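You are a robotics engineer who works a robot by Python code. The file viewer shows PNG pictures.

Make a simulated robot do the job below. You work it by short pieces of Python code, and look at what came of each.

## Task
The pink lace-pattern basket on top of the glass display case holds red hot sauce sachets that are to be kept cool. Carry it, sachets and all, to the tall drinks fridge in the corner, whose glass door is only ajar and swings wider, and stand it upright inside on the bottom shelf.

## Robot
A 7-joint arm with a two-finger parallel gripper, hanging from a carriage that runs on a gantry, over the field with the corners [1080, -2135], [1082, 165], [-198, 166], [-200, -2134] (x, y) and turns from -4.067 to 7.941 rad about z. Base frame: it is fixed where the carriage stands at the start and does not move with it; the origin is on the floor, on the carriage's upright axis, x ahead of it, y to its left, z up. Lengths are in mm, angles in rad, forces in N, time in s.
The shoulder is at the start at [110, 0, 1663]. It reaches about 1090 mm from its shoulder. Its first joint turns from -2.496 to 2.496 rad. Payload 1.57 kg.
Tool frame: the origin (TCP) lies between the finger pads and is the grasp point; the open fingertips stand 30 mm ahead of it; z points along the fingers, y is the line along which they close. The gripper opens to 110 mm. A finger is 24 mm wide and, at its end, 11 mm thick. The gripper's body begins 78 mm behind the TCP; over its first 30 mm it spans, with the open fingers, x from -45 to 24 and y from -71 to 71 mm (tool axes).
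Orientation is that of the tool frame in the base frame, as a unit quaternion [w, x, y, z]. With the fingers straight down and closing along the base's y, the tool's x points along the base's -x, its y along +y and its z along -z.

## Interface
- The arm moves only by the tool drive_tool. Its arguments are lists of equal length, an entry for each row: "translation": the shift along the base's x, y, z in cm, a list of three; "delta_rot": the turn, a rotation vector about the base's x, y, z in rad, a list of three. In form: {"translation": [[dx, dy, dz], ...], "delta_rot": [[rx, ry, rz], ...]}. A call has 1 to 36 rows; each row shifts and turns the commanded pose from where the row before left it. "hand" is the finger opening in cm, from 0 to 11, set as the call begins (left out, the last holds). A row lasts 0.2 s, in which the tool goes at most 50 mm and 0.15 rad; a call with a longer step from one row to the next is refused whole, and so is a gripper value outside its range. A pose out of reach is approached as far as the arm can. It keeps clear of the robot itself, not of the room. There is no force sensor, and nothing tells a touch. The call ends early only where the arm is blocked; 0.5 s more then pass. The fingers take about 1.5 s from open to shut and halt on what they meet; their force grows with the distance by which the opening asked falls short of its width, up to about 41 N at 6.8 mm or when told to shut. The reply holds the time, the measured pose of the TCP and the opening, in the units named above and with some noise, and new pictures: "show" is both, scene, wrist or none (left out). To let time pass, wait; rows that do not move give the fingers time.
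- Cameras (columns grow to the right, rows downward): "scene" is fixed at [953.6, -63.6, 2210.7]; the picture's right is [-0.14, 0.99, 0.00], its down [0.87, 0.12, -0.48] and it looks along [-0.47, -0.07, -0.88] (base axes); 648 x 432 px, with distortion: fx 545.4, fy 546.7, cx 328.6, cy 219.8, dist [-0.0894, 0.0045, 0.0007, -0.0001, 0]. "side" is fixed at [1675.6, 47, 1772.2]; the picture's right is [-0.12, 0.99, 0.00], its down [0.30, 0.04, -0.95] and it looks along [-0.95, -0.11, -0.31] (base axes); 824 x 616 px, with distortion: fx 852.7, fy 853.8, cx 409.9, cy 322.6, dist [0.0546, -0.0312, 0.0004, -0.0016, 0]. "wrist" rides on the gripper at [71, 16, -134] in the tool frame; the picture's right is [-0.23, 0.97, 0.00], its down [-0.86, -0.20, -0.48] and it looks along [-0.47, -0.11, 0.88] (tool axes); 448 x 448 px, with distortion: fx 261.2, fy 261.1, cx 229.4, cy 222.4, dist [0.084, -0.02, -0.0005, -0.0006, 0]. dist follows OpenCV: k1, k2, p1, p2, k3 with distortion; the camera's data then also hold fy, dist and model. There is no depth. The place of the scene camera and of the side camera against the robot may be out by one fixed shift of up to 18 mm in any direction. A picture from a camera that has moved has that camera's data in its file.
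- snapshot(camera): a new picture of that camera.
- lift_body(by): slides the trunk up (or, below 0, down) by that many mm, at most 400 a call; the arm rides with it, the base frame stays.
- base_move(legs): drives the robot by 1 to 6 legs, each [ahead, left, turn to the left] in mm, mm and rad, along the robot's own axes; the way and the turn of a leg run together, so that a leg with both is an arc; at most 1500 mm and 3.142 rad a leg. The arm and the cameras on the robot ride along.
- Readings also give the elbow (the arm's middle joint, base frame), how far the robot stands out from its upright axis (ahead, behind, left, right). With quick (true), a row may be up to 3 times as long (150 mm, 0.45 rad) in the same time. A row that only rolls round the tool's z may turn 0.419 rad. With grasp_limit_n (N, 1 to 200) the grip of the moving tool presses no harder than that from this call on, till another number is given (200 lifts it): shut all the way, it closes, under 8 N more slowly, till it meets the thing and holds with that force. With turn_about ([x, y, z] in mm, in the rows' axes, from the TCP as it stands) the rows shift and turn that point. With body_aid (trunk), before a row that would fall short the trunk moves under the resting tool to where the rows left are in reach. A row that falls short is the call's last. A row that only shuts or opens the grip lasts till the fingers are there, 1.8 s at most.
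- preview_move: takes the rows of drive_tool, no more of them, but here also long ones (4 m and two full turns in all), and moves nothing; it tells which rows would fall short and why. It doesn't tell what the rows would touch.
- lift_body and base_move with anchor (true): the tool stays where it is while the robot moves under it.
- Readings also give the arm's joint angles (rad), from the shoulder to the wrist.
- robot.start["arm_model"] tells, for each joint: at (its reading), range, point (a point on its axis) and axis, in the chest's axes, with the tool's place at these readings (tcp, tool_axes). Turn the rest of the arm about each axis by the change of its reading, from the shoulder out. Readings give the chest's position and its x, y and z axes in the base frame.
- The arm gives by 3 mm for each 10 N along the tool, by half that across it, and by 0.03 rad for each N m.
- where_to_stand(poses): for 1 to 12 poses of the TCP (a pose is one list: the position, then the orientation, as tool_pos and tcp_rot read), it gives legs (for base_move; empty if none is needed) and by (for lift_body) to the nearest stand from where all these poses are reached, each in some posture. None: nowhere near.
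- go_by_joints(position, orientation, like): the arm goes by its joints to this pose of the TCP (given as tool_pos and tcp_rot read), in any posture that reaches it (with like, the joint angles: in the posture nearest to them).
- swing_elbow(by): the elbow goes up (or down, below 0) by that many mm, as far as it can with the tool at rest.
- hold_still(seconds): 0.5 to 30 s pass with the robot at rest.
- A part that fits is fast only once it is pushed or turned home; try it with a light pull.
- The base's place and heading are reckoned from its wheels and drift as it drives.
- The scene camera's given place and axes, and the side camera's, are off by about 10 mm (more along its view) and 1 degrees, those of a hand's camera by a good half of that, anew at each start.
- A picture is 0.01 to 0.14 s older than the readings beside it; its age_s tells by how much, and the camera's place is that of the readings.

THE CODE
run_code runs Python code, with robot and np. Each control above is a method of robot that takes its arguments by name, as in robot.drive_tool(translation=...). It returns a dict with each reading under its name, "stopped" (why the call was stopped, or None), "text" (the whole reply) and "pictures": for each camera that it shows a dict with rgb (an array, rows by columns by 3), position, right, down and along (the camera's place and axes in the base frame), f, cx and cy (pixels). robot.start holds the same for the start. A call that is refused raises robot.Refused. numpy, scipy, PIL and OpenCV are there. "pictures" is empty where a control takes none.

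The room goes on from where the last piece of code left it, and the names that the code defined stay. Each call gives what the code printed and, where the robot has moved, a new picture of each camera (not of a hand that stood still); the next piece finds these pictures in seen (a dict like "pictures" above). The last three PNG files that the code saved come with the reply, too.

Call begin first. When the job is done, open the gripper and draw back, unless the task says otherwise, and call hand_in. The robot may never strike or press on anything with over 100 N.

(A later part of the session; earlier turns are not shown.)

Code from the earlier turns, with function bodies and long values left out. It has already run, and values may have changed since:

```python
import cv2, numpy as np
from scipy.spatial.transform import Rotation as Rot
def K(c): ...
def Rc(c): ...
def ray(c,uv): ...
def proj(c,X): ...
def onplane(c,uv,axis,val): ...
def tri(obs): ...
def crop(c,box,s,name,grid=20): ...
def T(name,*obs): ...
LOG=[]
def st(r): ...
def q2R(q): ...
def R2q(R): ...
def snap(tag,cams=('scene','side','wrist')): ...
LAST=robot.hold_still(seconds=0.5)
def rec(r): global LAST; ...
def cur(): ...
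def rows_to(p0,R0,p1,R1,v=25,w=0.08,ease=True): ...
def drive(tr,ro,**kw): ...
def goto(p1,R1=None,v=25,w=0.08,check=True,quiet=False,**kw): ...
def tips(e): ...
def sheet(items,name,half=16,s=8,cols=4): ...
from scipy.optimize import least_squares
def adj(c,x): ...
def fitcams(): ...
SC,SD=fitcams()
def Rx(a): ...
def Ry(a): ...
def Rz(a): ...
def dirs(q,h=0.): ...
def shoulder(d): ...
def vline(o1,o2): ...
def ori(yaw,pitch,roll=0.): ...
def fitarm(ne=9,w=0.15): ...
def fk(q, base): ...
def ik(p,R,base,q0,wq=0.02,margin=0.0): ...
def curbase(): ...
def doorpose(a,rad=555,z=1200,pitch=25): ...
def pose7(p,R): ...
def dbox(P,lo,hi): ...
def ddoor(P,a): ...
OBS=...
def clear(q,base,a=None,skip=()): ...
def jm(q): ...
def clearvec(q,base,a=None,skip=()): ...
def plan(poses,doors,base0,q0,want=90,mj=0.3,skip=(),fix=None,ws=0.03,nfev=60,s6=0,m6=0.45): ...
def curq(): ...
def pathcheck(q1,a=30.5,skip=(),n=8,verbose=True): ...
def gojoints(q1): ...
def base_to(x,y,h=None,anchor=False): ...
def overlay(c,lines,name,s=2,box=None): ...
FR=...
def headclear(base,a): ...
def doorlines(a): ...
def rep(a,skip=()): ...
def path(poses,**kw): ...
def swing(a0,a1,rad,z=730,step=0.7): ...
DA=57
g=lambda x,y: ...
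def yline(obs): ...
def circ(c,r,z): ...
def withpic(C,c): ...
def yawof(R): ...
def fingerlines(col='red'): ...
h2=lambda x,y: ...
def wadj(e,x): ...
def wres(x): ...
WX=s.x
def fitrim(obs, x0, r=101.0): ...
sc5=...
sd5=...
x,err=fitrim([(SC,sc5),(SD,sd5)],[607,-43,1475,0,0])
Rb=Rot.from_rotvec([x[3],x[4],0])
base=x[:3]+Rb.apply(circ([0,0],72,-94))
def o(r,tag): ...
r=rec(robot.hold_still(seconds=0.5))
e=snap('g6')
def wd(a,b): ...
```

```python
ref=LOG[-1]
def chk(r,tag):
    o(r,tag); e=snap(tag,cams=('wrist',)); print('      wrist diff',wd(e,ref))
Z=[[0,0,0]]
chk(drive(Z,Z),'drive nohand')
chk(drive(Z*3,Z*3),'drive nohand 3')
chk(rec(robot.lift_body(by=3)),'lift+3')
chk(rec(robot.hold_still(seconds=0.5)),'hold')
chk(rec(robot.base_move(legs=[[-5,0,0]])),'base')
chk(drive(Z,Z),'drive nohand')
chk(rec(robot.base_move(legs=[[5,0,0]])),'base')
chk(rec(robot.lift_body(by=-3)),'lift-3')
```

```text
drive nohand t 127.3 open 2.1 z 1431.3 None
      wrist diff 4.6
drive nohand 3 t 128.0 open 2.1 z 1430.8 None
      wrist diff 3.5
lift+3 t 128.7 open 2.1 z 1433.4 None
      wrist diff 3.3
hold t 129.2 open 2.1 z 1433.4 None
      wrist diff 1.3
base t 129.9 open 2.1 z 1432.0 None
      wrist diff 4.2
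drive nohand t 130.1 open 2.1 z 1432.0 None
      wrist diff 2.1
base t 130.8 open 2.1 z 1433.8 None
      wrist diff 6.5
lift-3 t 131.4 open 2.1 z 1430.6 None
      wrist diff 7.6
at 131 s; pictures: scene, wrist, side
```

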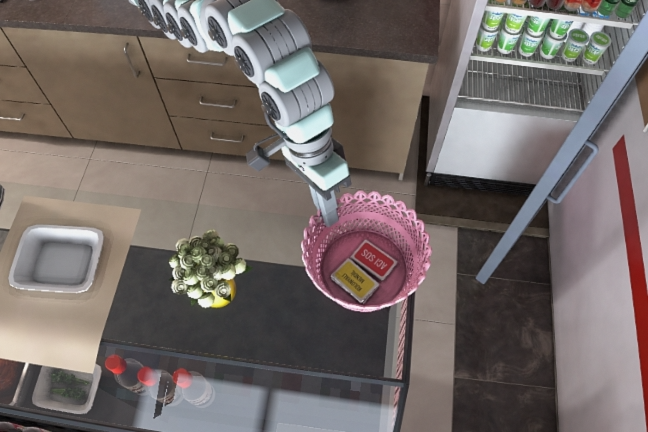

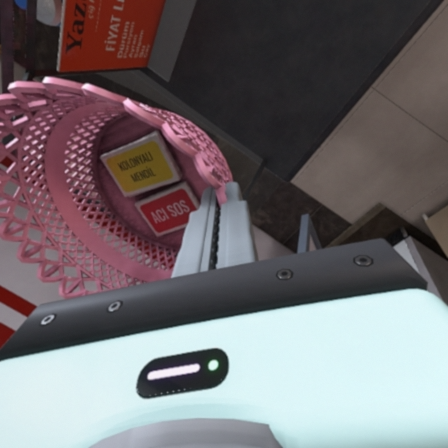

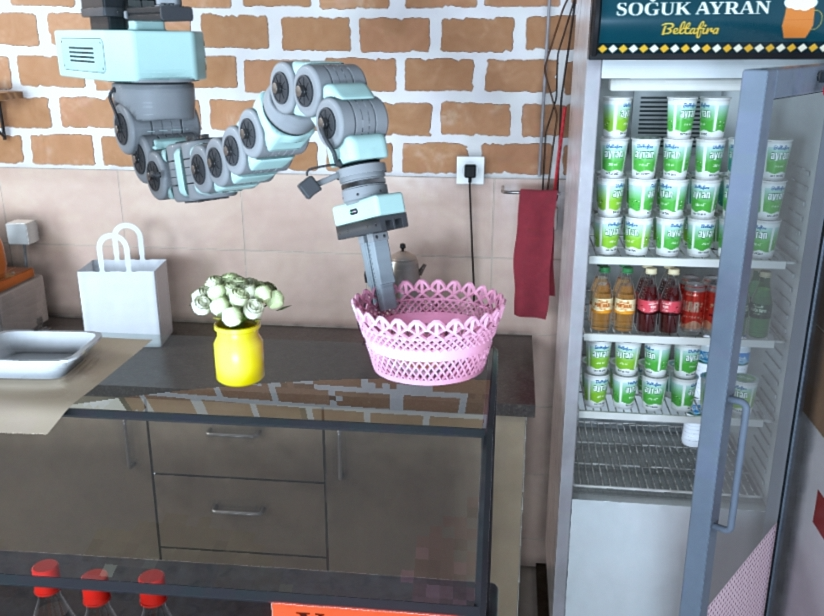

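```python
o(rec(robot.lift_body(by=-3)),'down')
o(drive(Z,Z,hand=2.2),'open')
p,R=cur(); goto(p+R.apply([0,0,21]),R,v=6)
o(drive(Z*2,Z*2,hand=0.0),'shut')
for i in range(3): o(rec(robot.hold_still(seconds=0.7)),'hold')
ref=snap('h0')
def shift(a,b):
    f=lambda e:cv2.cvtColor(e['wrist']['rgb'][135:250,85:200],cv2.COLOR_RGB2GRAY).astype(np.float32)
    (dx,dy),_=cv2.phaseCorrelate(f(a),f(b),cv2.createHanningWindow((115,115),cv2.CV_32F)); return round(dx,1),round(dy,1)
def chk(r,tag):
    e=snap(tag,cams=('wrist',)); print(tag,'t',r['time'],'open',r['opening'],'pos',r['tool_pos'],r['stopped'],'basket shift px',shift(ref,e))
chk(rec(robot.lift_body(by=4)),'lift+4')
chk(rec(robot.hold_still(seconds=0.5)),'hold')
chk(rec(robot.lift_body(by=6)),'lift+6')
chk(rec(robot.hold_still(seconds=0.5)),'hold')
chk(rec(robot.lift_body(by=15)),'lift+15')
chk(rec(robot.hold_still(seconds=2)),'hold')
```

```text
down t 131.9 open 2.1 z 1428.2 None
open t 132.9 open 21.8 z 1425.7 None
t 134.6 pos [544.7, -106.8, 1406.9] q [-0.134, 0.913, -0.382, 0.057] open 21.8 stopped None
   j [0.002, 0.581, -0.002, 0.089, -0.002, -0.604, -1.569] elbow [342.4, -312.0, 1612.8] base [-76.7, -721.0, 0.779] chest [-75.9, -719.5, 1590.2]
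shut t 135.6 open 2.3 z 1406.7 None
hold t 136.3 open 2.3 z 1406.7 None
hold t 137.0 open 2.3 z 1406.7 None
hold t 137.7 open 2.3 z 1406.7 None
lift+4 t 138.3 open 2.3 pos [544.8, -105.7, 1410.8] None basket shift px (-0.0, -0.0)
hold t 138.8 open 2.3 pos [545.3, -107.2, 1409.8] None basket shift px (0.0, -0.0)
lift+6 t 139.7 open 2.3 pos [544.8, -107.2, 1415.0] None basket shift px (-0.0, -0.1)
hold t 140.2 open 2.3 pos [545.1, -107.1, 1416.1] None basket shift px (0.0, -0.1)
lift+15 t 141.1 open 2.3 pos [544.5, -107.1, 1431.1] None basket shift px (-0.1, -0.1)
hold t 143.1 open 2.3 pos [544.6, -107.2, 1431.4] None basket shift px (-0.0, -0.1)
at 143 s; pictures: scene, wrist, side
```

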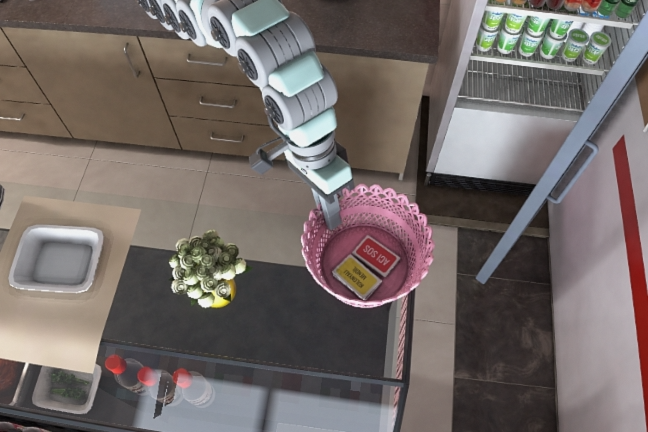

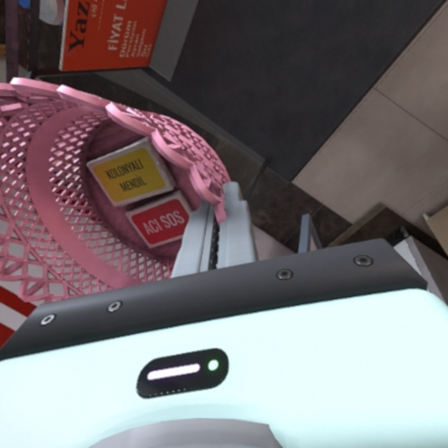

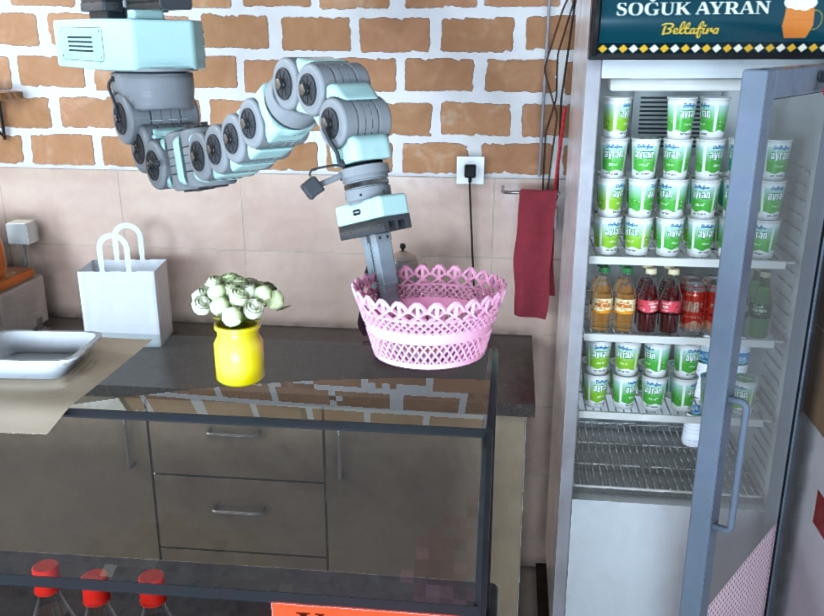

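```python
chk(rec(robot.lift_body(by=25)),'lift+25')
chk(rec(robot.hold_still(seconds=3)),'hold')
chk(drive([[0,0,-0.5]]*2,Z*2),'rows down')
chk(rec(robot.base_move(legs=[[-20,0,0]])),'base')
chk(rec(robot.lift_body(by=12)),'lift+12')
chk(rec(robot.hold_still(seconds=1)),'hold')
e=snap('h1'); crop(e['scene'],(270,150,450,310),6,'a.png',10); crop(e['side'],(320,210,520,370),6,'b.png',10)
```

```text
lift+25 t 144.1 open 2.3 pos [545.2, -107.0, 1455.3] None basket shift px (-0.1, -0.1)
hold t 147.1 open 2.3 pos [545.1, -107.1, 1455.3] None basket shift px (-0.0, -0.0)
rows down t 148.0 open 2.3 pos [544.3, -106.8, 1445.1] None basket shift px (-0.1, 0.0)
base t 148.8 open 2.3 pos [531.6, -120.5, 1445.3] None basket shift px (-0.0, -0.1)
lift+12 t 149.8 open 2.3 pos [530.9, -120.8, 1458.1] None basket shift px (-0.0, -0.0)
hold t 150.8 open 2.3 pos [531.0, -120.9, 1458.3] None basket shift px (-0.0, -0.0)
at 151 s; pictures: scene, wrist, side, a.png, b.png
```

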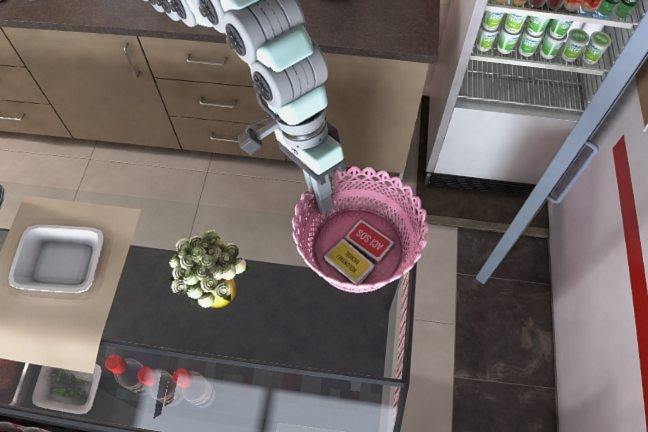

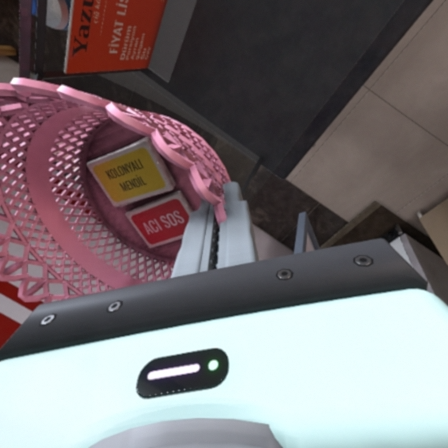

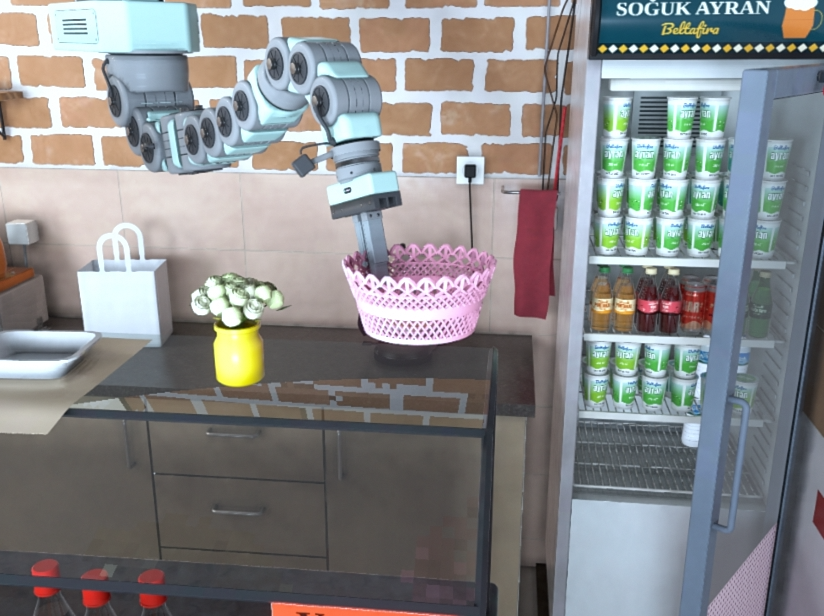

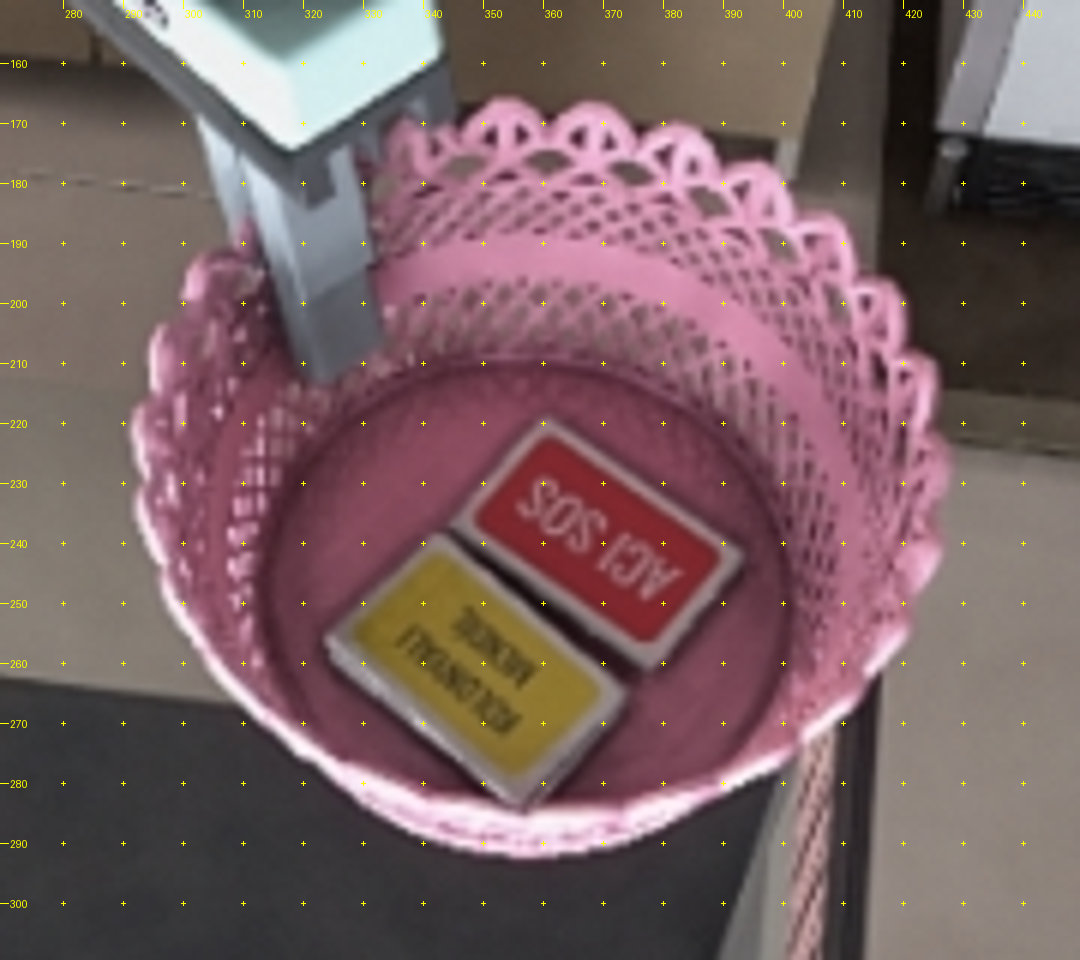

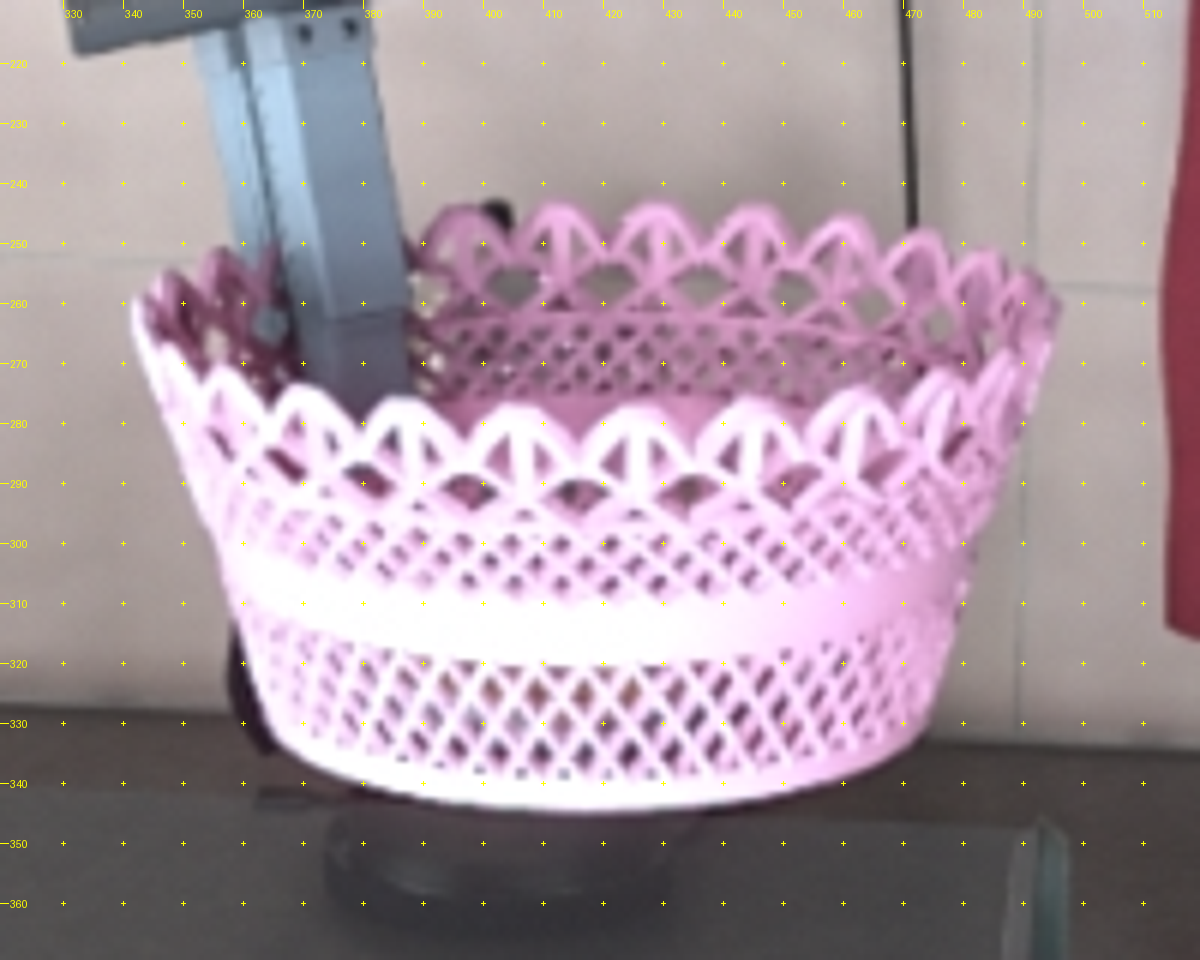

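```python
sc6=[(354,165.7),(368,166.5),(382,170),(396,176.5),(408,185.5),(418,196.5),(424.5,210),(427.5,226),(426,242),(420.5,255),(411,266),(399,275),(320,276),(308,266),(297,248),(292.5,233),(292,219),(295.5,204),(303,193)]
sd6=[(396,244),(412,243.3),(429,243.3),(445,243.7),(460,245.3),(473,247.7),(484,251),(491,255),(496,260),(478,271),(463,274.5),(445,276),(426,277),(406,277),(386,275.7),(369,273.5),(356,270.5),(342,260),(347.5,254.5),(356,251)]
x,err=fitrim([(SC,sc6),(SD,sd6)],[595,-53,1488,0,0]); print(x[:3],np.degrees(x[3:]),err)
Rb=Rot.from_rotvec([x[3],x[4],0]); p,R=cur(); DRIFT=np.array([0.,3,0])
B_t=R.inv().apply(x[:3]-p-DRIFT); B_R=R.inv()*Rb; print('rim centre in tool',B_t,'up in tool',B_R.apply([0,0,1]).round(3).tolist())
def basket(p=None,R=None):
    if p is None: p,R=cur()
    c=p+R.apply(B_t); Rb=R*B_R
    return c,Rb,c+Rb.apply(circ([0,0],101,0)),c+Rb.apply(circ([0,0],72,-94))
c,Rb,rim,bas=basket(); print('lowest',bas[:,2].min(),'highest',bas[:,2].max(),'TCP above lowest',p[2]-bas[:,2].min())
for yaw in (160,):
  for pitch in (73,74,75):
    R=ori(yaw,pitch,90); c,Rb,rim,bas=basket(np.zeros(3),R); print(pitch,'centre',c,'tilt',np.degrees(np.arccos(Rb.apply([0,0,1])[2])).round(1),bas[:,2].min().round(1),bas[:,2].max().round(1))
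b0=[0,0,0,0]
for q2 in (-0.1,0.0,0.1,0.2):
    for q4 in (0.25,0.32,0.4):
        q6=(0.28-3*q2-4*q4)/3; pts,_=fk(np.array([0,q2,0,q4,0,q6,0]),b0); print(q2,q4,round(q6,3),'tcp',pts[-1],'chest for z=670',round(670-pts[-1][2]))
```

```text
[ 587.2  -51.3 1489. ] [ 0.3 -1.3] 1.3865181625056482
rim centre in tool [ -7.8 -92.   -4.7] up in tool [-0.011, -0.267, -0.964]
lowest 1393.3952319545378 highest 1396.744557332252 TCP above lowest 64.9047680454621
73 centre [-84.1  22.3  31.4] tilt 1.7 -64.7 -60.5
74 centre [-84.6  22.5  29.8] tilt 0.8 -65.2 -63.1
75 centre [-85.1  22.7  28.3] tilt 0.8 -66.7 -64.7
-0.1 0.25 -0.14 tcp [ 276.9    0.  -936.7] chest for z=670 1607
-0.1 0.32 -0.233 tcp [ 340.1    0.  -891.1] chest for z=670 1561
-0.1 0.4 -0.34 tcp [ 397.4    0.  -825.3] chest for z=670 1495
0.0 0.25 -0.24 tcp [ 448.3    0.  -888.5] chest for z=670 1559
0.0 0.32 -0.333 tcp [ 496.9    0.  -828. ] chest for z=670 1498
0.0 0.4 -0.44 tcp [ 534.4    0.  -749.9] chest for z=670 1420
0.1 0.25 -0.34 tcp [ 600.1    0.  -796.2] chest for z=670 1466
0.1 0.32 -0.433 tcp [ 630.5    0.  -725.5] chest for z=670 1396
0.1 0.4 -0.54 tcp [ 645.7    0.  -641. ] chest for z=670 1311
0.2 0.25 -0.44 tcp [ 720.6    0.  -667.3] chest for z=670 1337
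0.2 0.32 -0.533 tcp [ 730.9    0.  -591.8] chest for z=670 1262
0.2 0.4 -0.64 tcp [ 722.9    0.  -507.5] chest for z=670 1177
at 151 s; pictures: none, as the robot has not moved
```

```python
OBS.pop('basket',None)
def bclear(p,R,a=None,skip=()):
    a=DA if a is None else a
    c,Rb,rim,bas=basket(p,R); P=np.vstack([rim,bas,(rim+bas)/2])
    o={k:float(dbox(P,*b).min()) for k,b in OBS.items() if k not in skip}; o['door']=float(ddoor(P,a).min()); k=min(o,key=o.get); return round(o[k]),k
def simbase(wps,q=None,b=None,n=6,hold=True):
    q=curq() if q is None else q; b=curbase() if b is None else np.array(b,float)
    for w in wps:
        b1=np.array([w[0],w[1],np.radians(w[2]),w[3] if len(w)>3 else b[3]]); res=[]
        for t in np.linspace(0,1,n+1):
            bb=b+(b1-b)*t; pts,Rq=fk(q,bb); R=Rot.from_matrix(Rq)
            res.append((bclear(pts[-1],R) if hold else (999,''),tuple((round(clear(q,bb,DA)[0]),clear(q,bb,DA)[1])),headclear(bb,DA)))
        print(w,'basket at',basket(pts[-1],R)[0],'min: basket',min(r[0] for r in res),'arm',min(r[1] for r in res),'head',min(r[2] for r in res)); b=b1
simbase([(-90,-735,55),(-90,-735,70),(-30,-1000,70),(-30,-1000,88)])
chk(rec(robot.base_move(legs=[[0,0,float(np.radians(10))]])),'turn10')
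chk(rec(robot.base_move(legs=[[0,0,float(np.radians(15))]])),'turn15')
```

```text
(-90, -735, 55) basket at [ 451.5   53.5 1488. ] min: basket (28, 'flowers') arm (94, 'flowers') head (527, 'case')
(-90, -735, 70) basket at [ 229.   166.8 1488. ] min: basket (49, 'case') arm (214, 'flowers') head (540, 'case')
(-30, -1000, 70) basket at [ 289.   -98.2 1488. ] min: basket (119, 'case') arm (300, 'flowers') head (523, 'case')
(-30, -1000, 88) basket at [  -5.3  -43.8 1488. ] min: basket (119, 'case') arm (300, 'flowers') head (523, 'case')
turn10 t 151.9 open 2.3 pos [414.9, -23.2, 1457.8] None basket shift px (-0.1, 0.0)
turn15 t 153.3 open 2.3 pos [214.8, 83.8, 1458.9] None basket shift px (-0.1, -0.1)
at 153 s; pictures: scene, wrist, side
```

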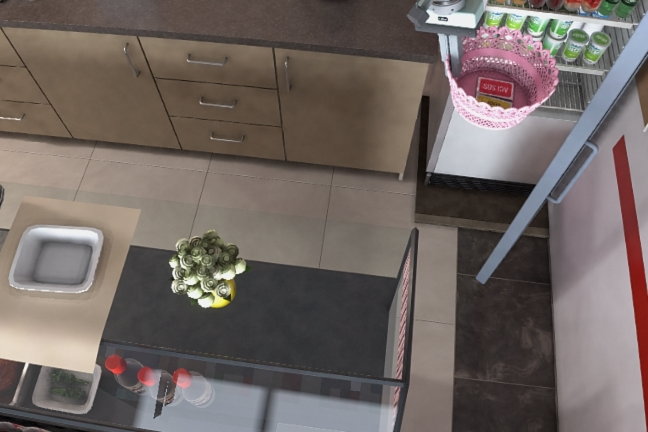

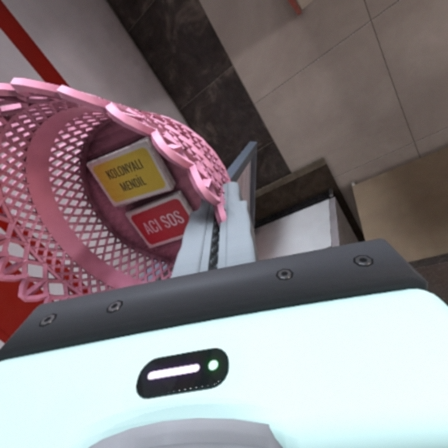

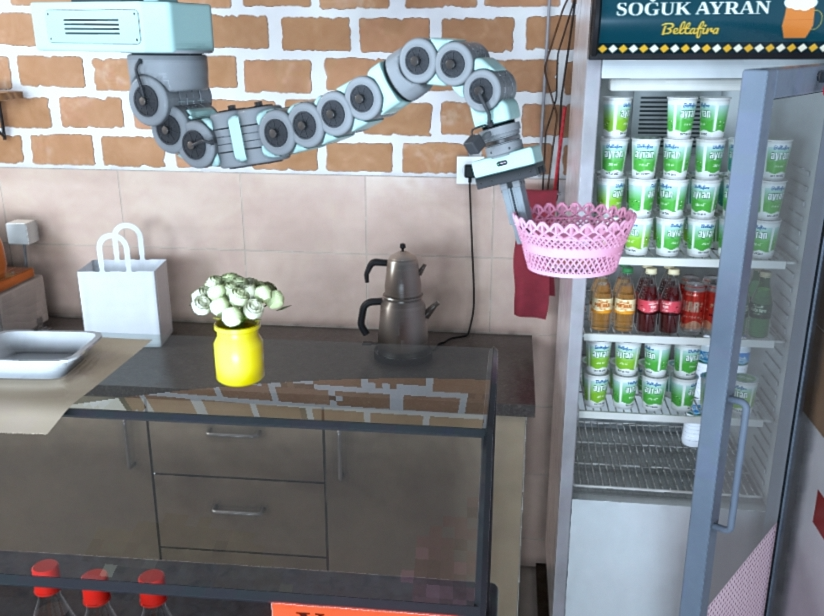

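```python
chk(base_to(-30,-900),'back')
chk(base_to(*LAST['robot x, y, heading'][:2],np.radians(86)),'turn')
PITCH=74
def planar(q2,q4,pitch=PITCH,q1=0.): return np.array([q1,q2,0,q4,0,(np.radians(90-pitch)-3*q2-4*q4)/3,-np.pi/2])
def jpath(q1,n=None,v=22):
    q0=curq(); b=curbase(); L=np.linalg.norm(fk(q1,b)[0][-1]-fk(q0,b)[0][-1]); n=n or max(4,int(np.ceil(L/v*1.25)))
    t=np.linspace(0,1,n+1)[1:]; t=0.5*t+0.5*(3*t**2-2*t**3)
    p0,R0=cur(); off=p0-fk(q0,b)[0][-1]; R1=Rot.from_matrix(fk(q1,b)[1]); rv=(R1*R0.inv()).as_rotvec()
    return [(fk(q0+(q1-q0)*k,b)[0][-1]+off*(1-k),Rot.from_rotvec(rv*k)*R0) for k in t]
for q2,q4 in ((0.42,0.2),(0.25,0.29),(0.1,0.35)):
    P=jpath(planar(q2,q4)); print(len(P),min(bclear(*p) for p in P)); r=path(P); chk(r,'down'); print('    ',clear(curq(),curbase(),DA))
    if abs(curq()[2])>0.2 or curq()[3]<0.1: break
```

```text
t 155.0 pos [264.0, -75.4, 1459.2] q [-0.142, 0.975, -0.169, 0.025] open 2.3 stopped None
   j [-0.009, 0.579, 0.005, 0.093, -0.002, -0.607, -1.574] elbow [167.2, -347.7, 1661.3] base [-31.2, -895.4, 1.227] chest [-29.0, -892.8, 1644.5]
back t 155.0 open 2.3 pos [264.0, -75.4, 1459.2] None basket shift px (-0.0, -0.1)
t 156.4 pos [40.9, -26.0, 1458.3] q [-0.144, 0.989, -0.039, 0.006] open 2.3 stopped None
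   j [-0.009, 0.579, 0.005, 0.093, -0.002, -0.607, -1.574] elbow [17.3, -316.4, 1664.2] base [-34.2, -888.2, 1.489] chest [-29.1, -892.3, 1644.5]
turn t 156.4 open 2.3 pos [40.9, -26.0, 1458.3] None basket shift px (0.0, -0.1)
10 (283, 'door')
t 158.7 pos [40.0, -45.2, 1283.9] q [-0.14, 0.989, -0.039, 0.007] open 2.3 stopped None
   j [0.007, 0.419, -0.003, 0.202, -0.003, -0.593, -1.571] elbow [18.8, -332.0, 1495.0] base [-34.2, -888.2, 1.489] chest [-29.1, -892.4, 1644.5]
down t 158.7 open 2.3 pos [40.0, -45.2, 1283.9] None basket shift px (0.0, -0.1)
     (394.8006162826086, 'case')
12 (307, 'door')
t 162.2 pos [35.9, -126.2, 1095.9] q [-0.14, 0.989, -0.039, 0.007] open 2.3 stopped None
   j [0.007, 0.253, -0.002, 0.286, -0.003, -0.541, -1.576] elbow [11.7, -416.1, 1338.0] base [-34.2, -888.2, 1.489] chest [-29.1, -892.3, 1644.5]
down t 162.2 open 2.3 pos [35.9, -126.2, 1095.9] None basket shift px (-0.0, -0.1)
     (387.31619842565095, 'case')
12 (291, 'caselow')
t 165.1 pos [22.8, -254.5, 953.0] q [-0.136, 0.99, -0.044, 0.004] open 2.3 stopped None
   j [-0.003, 0.103, 0.003, 0.349, 0.007, -0.478, -1.56] elbow [-1.0, -543.4, 1228.0] base [-34.2, -888.2, 1.489] chest [-29.1, -892.3, 1644.5]
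down t 165.1 open 2.3 pos [22.8, -254.5, 953.0] None basket shift px (0.1, -0.1)
     (384.8348491485152, 'caselow')
at 165 s; pictures: scene, wrist, side
```

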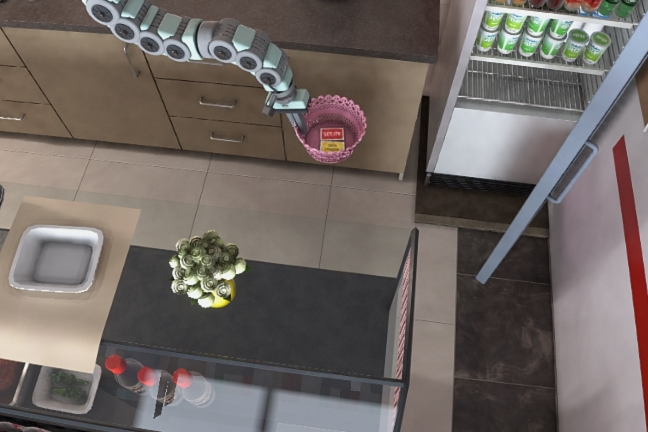

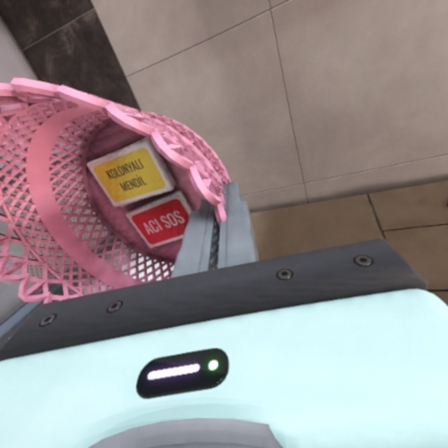

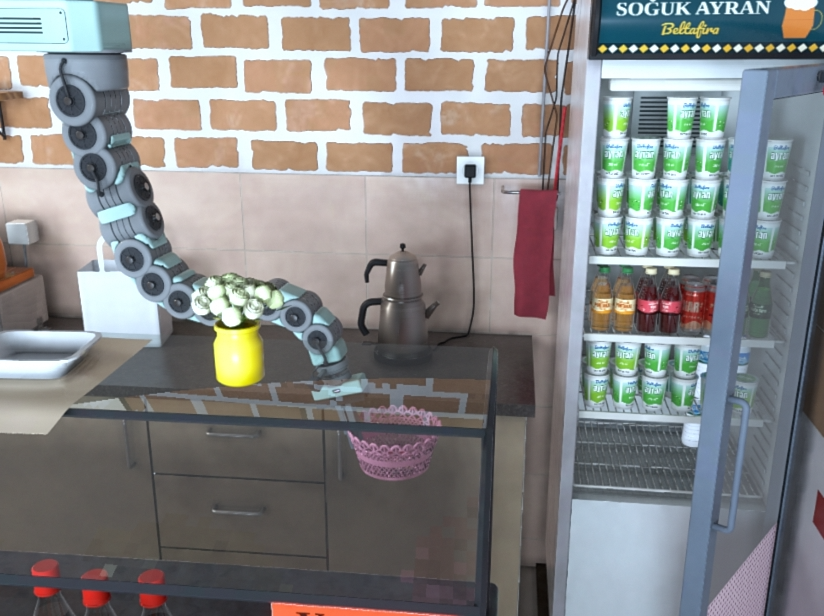

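```python
def boxpts(x,y,z,n=4): return np.array([[a,b,c] for a in np.linspace(*x,n) for b in np.linspace(*y,n) for c in np.linspace(*z,n)])
def cyl(r,z0,z1): return np.array([[r*np.cos(t),r*np.sin(t),z] for t in np.linspace(0,2*np.pi,16) for z in np.linspace(z0,z1,5)])
HAND=np.vstack([boxpts((-24,24),(-57,57),(-126,-78),5),boxpts((-45,-24),(-18,18),(-108,-78)),cyl(35,-175,-125),cyl(46,-275,-175),boxpts((55,100),(-5,42),(-168,-125))])
def hclear(p,R,op=3):
    F=np.vstack([boxpts((-12,12),(op/2,op/2+14),(-78,30),3),boxpts((-12,12),(-op/2-14,-op/2),(-78,30),3)])
    P=p+R.apply(np.vstack([HAND,F])); o={k:float(dbox(P,*b).min()) for k,b in OBS.items()}; o['door']=float(ddoor(P,DA).min())
    return sorted([(round(v),k) for k,v in o.items()])[:3]
OBS['fridgeLow']=([-1100,205,0],[-420,810,576]); OBS['shelf']=([-1100,205,0],[-459,810,594])
for yaw in (157,165):
    R=ori(yaw,PITCH,90)
    for p in ([-415,380,657],[-415,380,675],np.array([-415,380,657])-R.apply([0,0,65])):
        print(yaw,np.round(p),hclear(np.array(p,float),R,24),bclear(np.array(p,float),R,skip=('shelf','fridgeLow')),basket(np.array(p,float),R)[0])
qc=planar(-0.1,0.48); print(qc.round(2).tolist(),fk(qc,[0,0,0,0])[0][-1])
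simbase([(150,-250,86,1400),(150,-250,115),(165,-80,115),(165,-80,135),(170,60,135),(170,60,145),(170,130,145),(170,130,157)],q=qc,b=[-29,-892,1.49,1400])
```

```text
157 [-415  380  657] [(11, 'fridgeUp'), (42, 'shelf'), (48, 'fridgeLow')] (49, 'fridgeL') [-498.3  406.9  686.8]
157 [-415  380  675] [(6, 'fridgeUp'), (59, 'shelf'), (65, 'fridgeLow')] (49, 'fridgeL') [-498.3  406.9  704.8]
157 [-399.  373.  719.] [(13, 'fridgeUp'), (70, 'fridgeL'), (107, 'shelf')] (42, 'fridgeL') [-481.8  399.9  749.3]
165 [-415  380  657] [(13, 'fridgeUp'), (42, 'shelf'), (48, 'fridgeLow')] (37, 'fridgeL') [-501.2  395.   686.8]
165 [-415  380  675] [(8, 'fridgeUp'), (59, 'shelf'), (66, 'fridgeLow')] (37, 'fridgeL') [-501.2  395.   704.8]
165 [-398.  375.  719.] [(16, 'fridgeUp'), (75, 'fridgeL'), (107, 'shelf')] (32, 'fridgeL') [-483.9  390.4  749.3]
[0.0, -0.1, 0.0, 0.48, 0.0, -0.45, -1.57] [ 435.7    0.  -749.8]
(150, -250, 86, 1400) basket at [178.7 272.2 680.1] min: basket (107, 'door') arm (187, 'caselow') head (258, 'case')
(150, -250, 115) basket at [-78.  220.6 680.1] min: basket (78, 'door') arm (187, 'caselow') head (230, 'case')
(165, -80, 115) basket at [-63.  390.6 680.1] min: basket (15, 'door') arm (136, 'door') head (180, 'door')
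(165, -80, 135) basket at [-210.2  284.2  680.1] min: basket (15, 'door') arm (136, 'door') head (180, 'door')
(170, 60, 135) basket at [-205.2  424.2  680.1] min: basket (65, 'door') arm (136, 'door') head (107, 'door')
(170, 60, 145) basket at [-262.8  353.5  680.1] min: basket (65, 'door') arm (136, 'door') head (107, 'door')
(170, 130, 145) basket at [-262.8  423.5  680.1] min: basket (84, 'fridgeL') arm (144, 'door') head (106, 'door')
(170, 130, 157) basket at [-314.4  327.1  680.1] min: basket (26, 'fridgeL') arm (144, 'door') head (106, 'door')
at 165 s; pictures: none, as the robot has not moved
```

```python
for q2,q4 in ((0.0,0.42),(-0.1,0.48)):
    r=path(jpath(planar(q2,q4))); chk(r,'in')
chk(rec(robot.lift_body(by=-120)),'trunk'); chk(rec(robot.lift_body(by=float(720-LAST['tool_pos'][2]))),'trunk')
route=[(130,-270,86),(130,-270,120),(165,-130,120),(165,-130,135),(175,40,135),(175,40,145),(175,135,145)]
simbase(route)
chk(base_to(130,-270),'go'); chk(base_to(*LAST['robot x, y, heading'][:2],np.radians(120)),'turn')
```

```text
t 167.4 pos [14.4, -354.7, 912.9] q [-0.14, 0.989, -0.039, 0.004] open 2.3 stopped None
   j [-0.01, 0.0, 0.012, 0.417, 0.028, -0.464, -1.559] elbow [-3.7, -646.6, 1195.1] base [-34.3, -888.2, 1.489] chest [-29.2, -892.3, 1644.5]
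in t 167.4 open 2.3 pos [14.4, -354.7, 912.9] None basket shift px (0.0, -0.0)
t 169.1 pos [3.1, -459.0, 896.2] q [-0.14, 0.989, -0.042, 0.006] open 2.3 stopped None
   j [-0.017, -0.099, 0.009, 0.482, 0.009, -0.449, -1.541] elbow [-12.6, -752.0, 1186.6] base [-34.3, -888.2, 1.489] chest [-29.2, -892.3, 1644.6]
in t 169.1 open 2.3 pos [3.1, -459.0, 896.2] None basket shift px (0.0, -0.0)
trunk t 171.1 open 2.3 pos [5.9, -458.9, 776.7] None basket shift px (0.0, -0.1)
trunk t 172.4 open 2.3 pos [4.8, -458.3, 720.3] None basket shift px (0.0, -0.0)
(130, -270, 86) basket at [158.1 255.3 751.3] min: basket (112, 'door') arm (207, 'caselow') head (317, 'case')
(130, -270, 120) basket at [-140.5  181.2  751.3] min: basket (95, 'door') arm (207, 'caselow') head (288, 'case')
(165, -130, 120) basket at [-105.5  321.2  751.3] min: basket (97, 'door') arm (208, 'door') head (236, 'door')
(165, -130, 135) basket at [-213.   235.8  751.3] min: basket (97, 'door') arm (208, 'door') head (236, 'door')
(175, 40, 135) basket at [-203.   405.8  751.3] min: basket (79, 'door') arm (151, 'door') head (127, 'door')
(175, 40, 145) basket at [-260.8  334.6  751.3] min: basket (77, 'fridgeL') arm (151, 'door') head (127, 'door')
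(175, 135, 145) basket at [-260.8  429.6  751.3] min: basket (77, 'fridgeL') arm (139, 'door') head (106, 'door')
t 176.1 pos [159.8, 162.3, 719.0] q [-0.14, 0.99, -0.035, 0.005] open 2.3 stopped None
   j [-0.009, -0.099, 0.003, 0.48, 0.0, -0.447, -1.555] elbow [142.6, -130.7, 1010.9] base [131.4, -271.1, 1.501] chest [131.6, -272.3, 1468.2]
go t 176.1 open 2.3 pos [159.8, 162.3, 719.0] None basket shift px (0.1, -0.0)
t 178.2 pos [-91.0, 103.1, 719.4] q [-0.136, 0.956, 0.259, -0.037] open 2.3 stopped None
   j [-0.009, -0.099, 0.003, 0.48, 0.002, -0.449, -1.555] elbow [61.4, -147.1, 1010.9] base [132.0, -271.4, 2.106] chest [131.6, -272.3, 1468.3]
turn t 178.2 open 2.3 pos [-91.0, 103.1, 719.4] None basket shift px (0.1, -0.2)
at 178 s; pictures: scene, wrist, side
```

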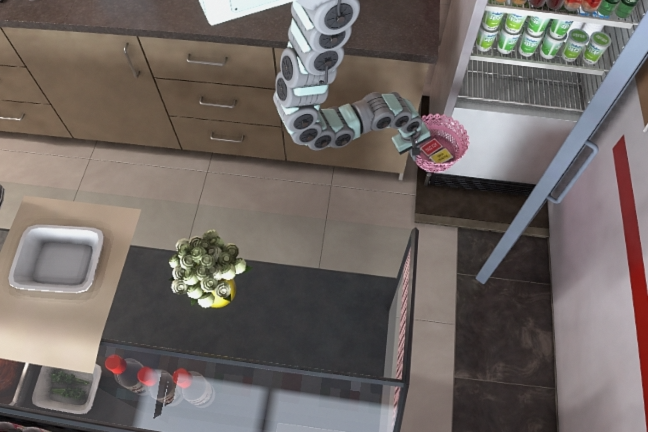

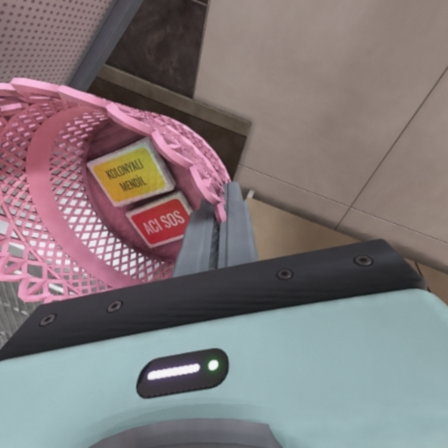

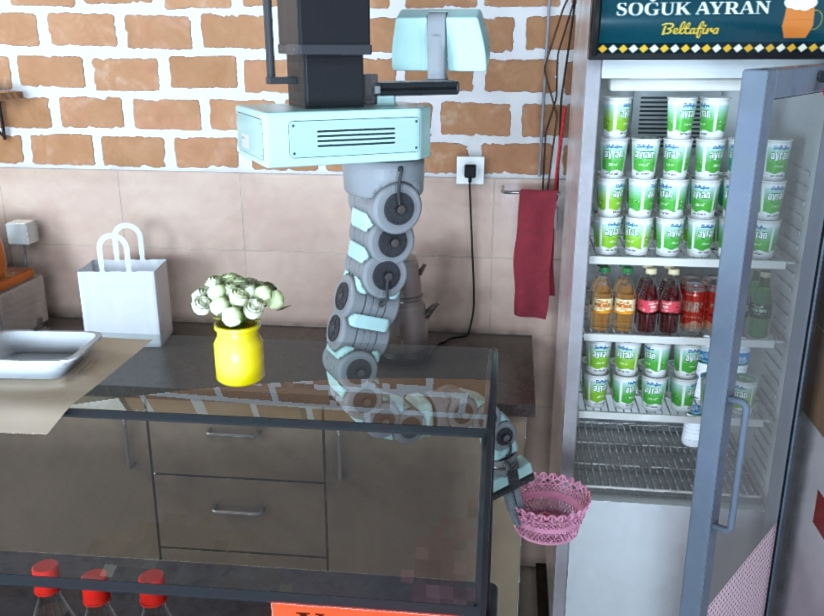

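```python
def turn_to(h): return base_to(*LAST['robot x, y, heading'][:2],np.radians(h))
def allclear():
    p,R=cur(); print('     basket',bclear(p,R),'hand',hclear(p,R,LAST['opening']),'arm %d %s'%clear(curq(),curbase(),DA),'head',headclear(curbase(),DA))
chk(base_to(165,-130),'go'); chk(turn_to(135),'turn'); allclear()
chk(base_to(175,40),'go'); chk(turn_to(146),'turn'); allclear()
chk(base_to(175,135),'go'); allclear(); rec(robot.hold_still(seconds=0.5)); e=snap('i0')
def basketlines():
    c,Rb,rim,bas=basket(); return [(rim,'cyan'),(bas,'yellow')]
def handlines():
    p,R=cur(); L=[]
    for z in(-78,-125): L.append((p+R.apply([[24,56,z],[24,-56,z],[-24,-56,z],[-24,56,z],[24,56,z]]),'red'))
    return L+fingerlines()
overlay(withpic(SC,e['scene']),basketlines()+handlines(),'a.png',6,(440,50,600,200)); overlay(withpic(SD,e['side']),basketlines()+handlines(),'b.png',5,(550,380,760,540)); _=overlay(wadj(e,WX),FR[:3]+basketlines(),'c.png',2)
```

```text
t 179.7 pos [-57.4, 243.0, 718.7] q [-0.135, 0.956, 0.257, -0.037] open 2.3 stopped None
   j [-0.01, -0.099, 0.003, 0.48, 0.0, -0.447, -1.555] elbow [90.2, -7.5, 1009.7] base [162.6, -134.4, 2.098] chest [163.5, -134.1, 1468.1]
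go t 179.7 open 2.3 pos [-57.4, 243.0, 718.7] None basket shift px (0.1, -0.1)
t 181.1 pos [-145.2, 171.9, 719.0] q [-0.13, 0.915, 0.379, -0.053] open 2.3 stopped None
   j [-0.009, -0.099, 0.003, 0.48, 0.002, -0.449, -1.555] elbow [62.3, -29.7, 1010.0] base [163.9, -132.8, 2.36] chest [163.5, -134.3, 1468.1]
turn t 181.1 open 2.3 pos [-145.2, 171.9, 719.0] None basket shift px (0.1, -0.3)
     basket (98, 'counter') hand [(211, 'counter'), (236, 'fridgeL'), (254, 'door')] arm 231 counter head (255, 'flowers')
t 182.7 pos [-133.3, 343.1, 719.8] q [-0.129, 0.914, 0.382, -0.054] open 2.3 stopped None
   j [-0.01, -0.099, 0.003, 0.48, 0.0, -0.447, -1.555] elbow [77.9, 141.5, 1010.5] base [176.8, 36.8, 2.369] chest [177.5, 38.9, 1468.1]
go t 182.7 open 2.3 pos [-133.3, 343.1, 719.8] None basket shift px (0.2, -0.2)
t 183.7 pos [-183.7, 279.6, 719.4] q [-0.123, 0.876, 0.463, -0.064] open 2.3 stopped None
   j [-0.012, -0.099, 0.002, 0.48, -0.003, -0.449, -1.553] elbow [59.2, 115.3, 1008.8] base [180.8, 40.3, 2.547] chest [178.5, 37.6, 1468.2]
turn t 183.7 open 2.3 pos [-183.7, 279.6, 719.4] None basket shift px (0.2, -0.2)
     basket (72, 'fridgeL') hand [(176, 'door'), (196, 'fridgeL'), (210, 'counter')] arm 221 counter head (188, 'door')
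t 185.0 pos [-190.8, 375.0, 719.3] q [-0.123, 0.875, 0.463, -0.065] open 2.3 stopped None
   j [-0.01, -0.099, 0.003, 0.48, 0.0, -0.447, -1.555] elbow [51.3, 213.1, 1010.2] base [172.3, 130.1, 2.551] chest [172.0, 132.1, 1468.0]
go t 185.0 open 2.3 pos [-190.8, 375.0, 719.3] None basket shift px (0.2, -0.1)
     basket (98, 'fridgeUp') hand [(100, 'door'), (220, 'fridgeUp'), (222, 'fridgeL')] arm 149 door head (116, 'door')
at 186 s; pictures: scene, wrist, side, a.png, b.png, c.png
```

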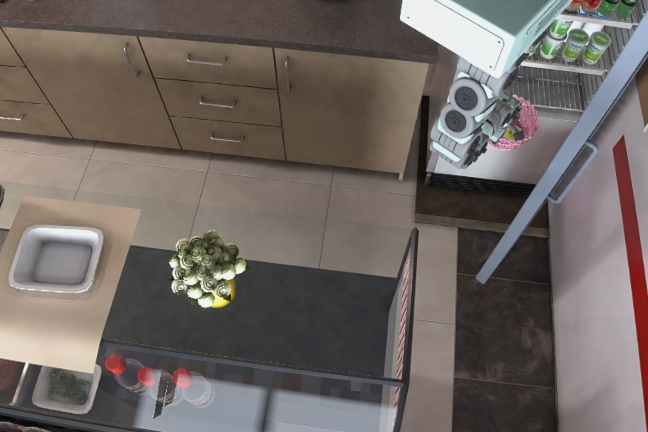

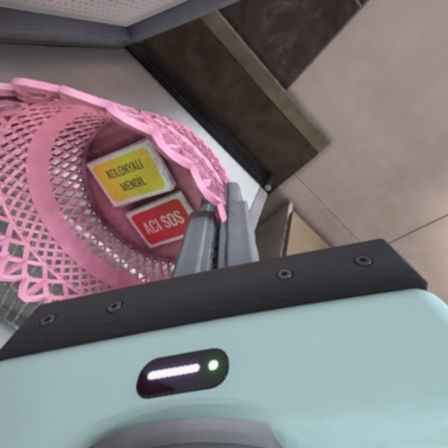

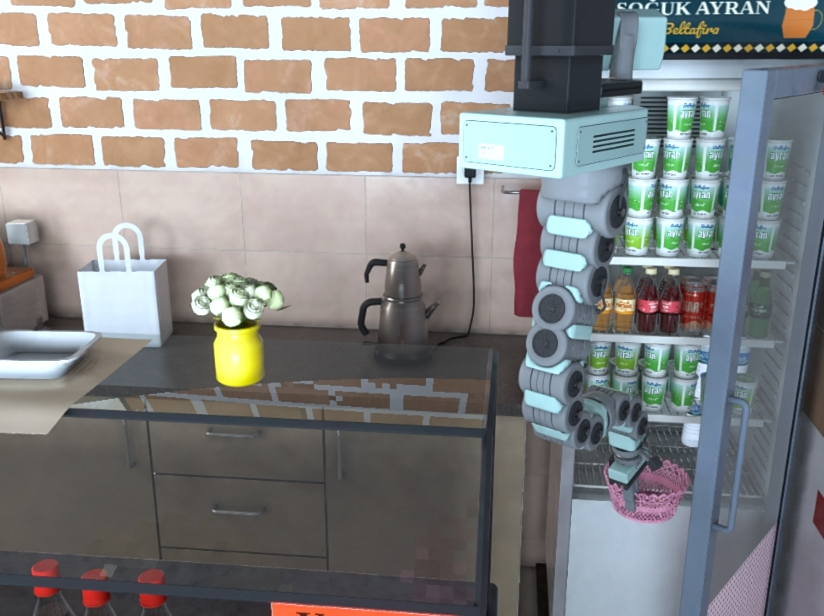

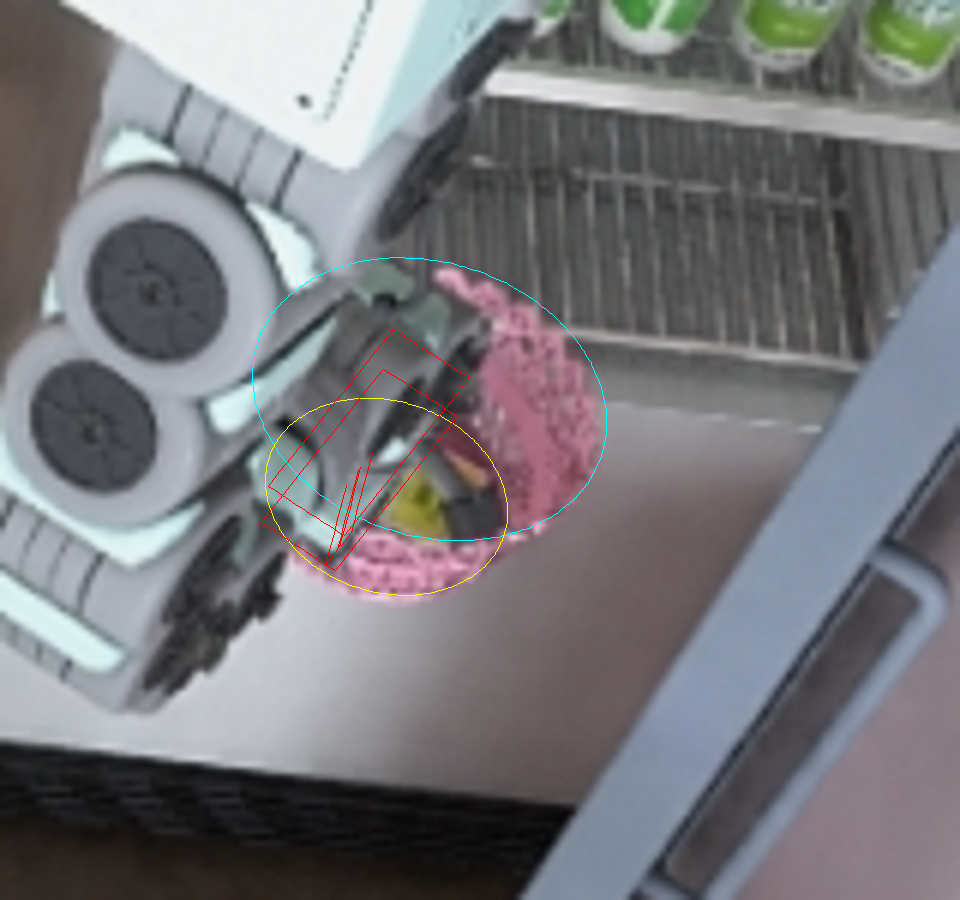

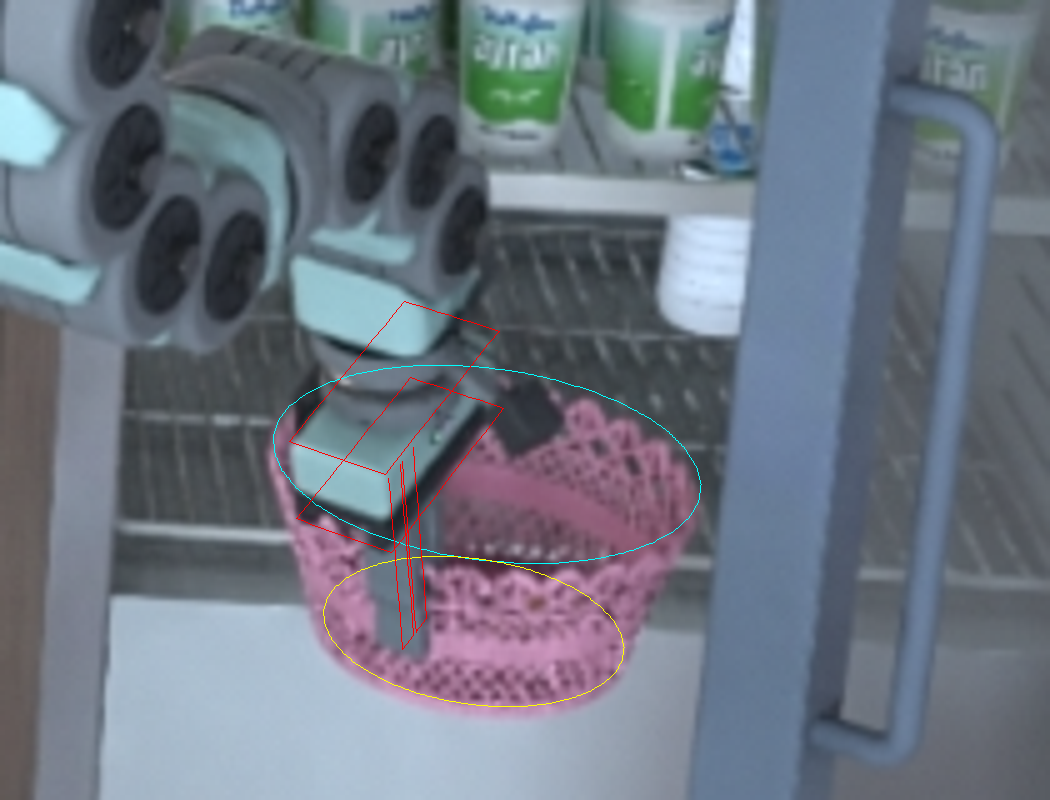

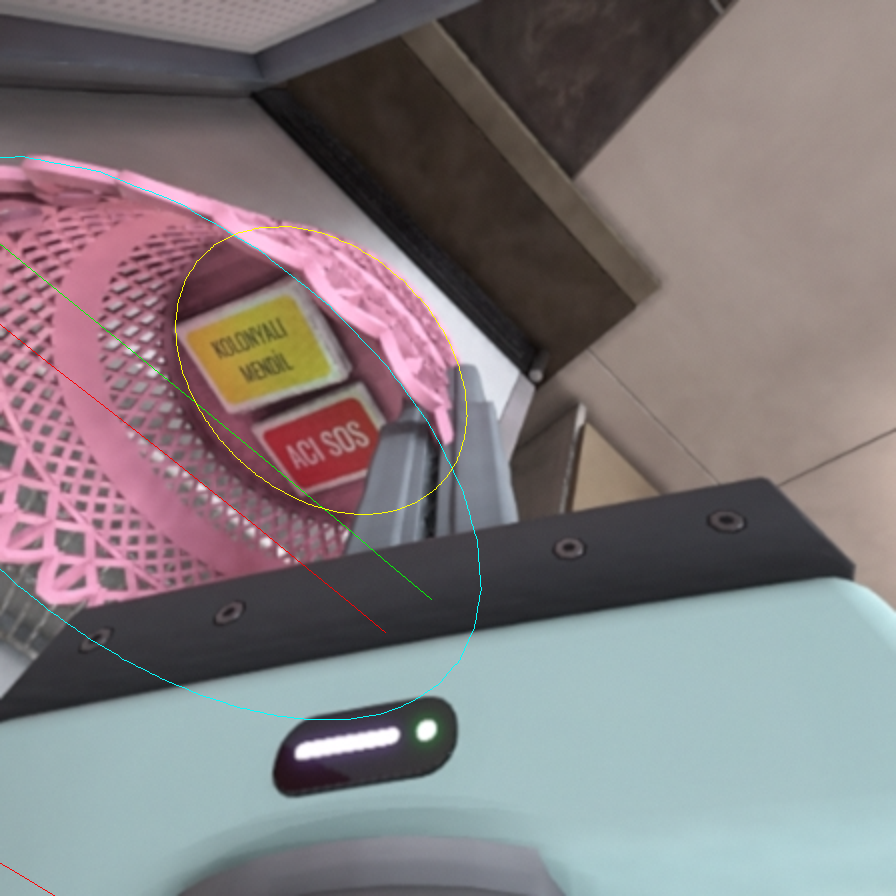

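```python
chk(rec(robot.lift_body(by=-37)),'trunk')
def syaw(p):
    s=shoulder(LAST); return np.degrees(np.arctan2(p[1]-s[1],p[0]-s[0]))%360
p=np.array([-345,390,682.]); R=ori(syaw(p),73,90); print(syaw(p),bclear(p,R),hclear(p,R))
chk(goto(p,R,v=12),'in'); allclear(); rec(robot.hold_still(seconds=0.5)); e=snap('i1')
overlay(withpic(SC,e['scene']),basketlines()+handlines(),'a.png',7,(450,30,590,150)); overlay(withpic(SD,e['side']),basketlines()+handlines()+FR[:3],'b.png',6,(560,390,730,530)); _=overlay(wadj(e,WX),FR[:3],'c.png',2)
```

```text
trunk t 186.6 open 2.3 pos [-189.6, 375.2, 681.2] None basket shift px (0.2, -0.1)
155.25356471629837 (25, 'shelf') [(73, 'fridgeUp'), (95, 'fridgeLow'), (108, 'shelf')]
t 190.3 pos [-346.9, 389.8, 682.1] q [-0.125, 0.833, 0.533, -0.08] open 2.3 stopped None
   j [-0.148, 0.045, -0.01, 0.354, -0.016, -0.419, -1.58] elbow [-78.8, 261.9, 980.7] base [172.2, 130.6, 2.551] chest [172.1, 132.1, 1431.5]
in t 190.3 open 2.3 pos [-346.9, 389.8, 682.1] None basket shift px (0.4, -0.1)
     basket (25, 'shelf') hand [(71, 'fridgeUp'), (94, 'fridgeLow'), (107, 'fridgeL')] arm 102 fridgeUp head (110, 'door')
at 191 s; pictures: scene, wrist, side, a.png, b.png, c.png
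```

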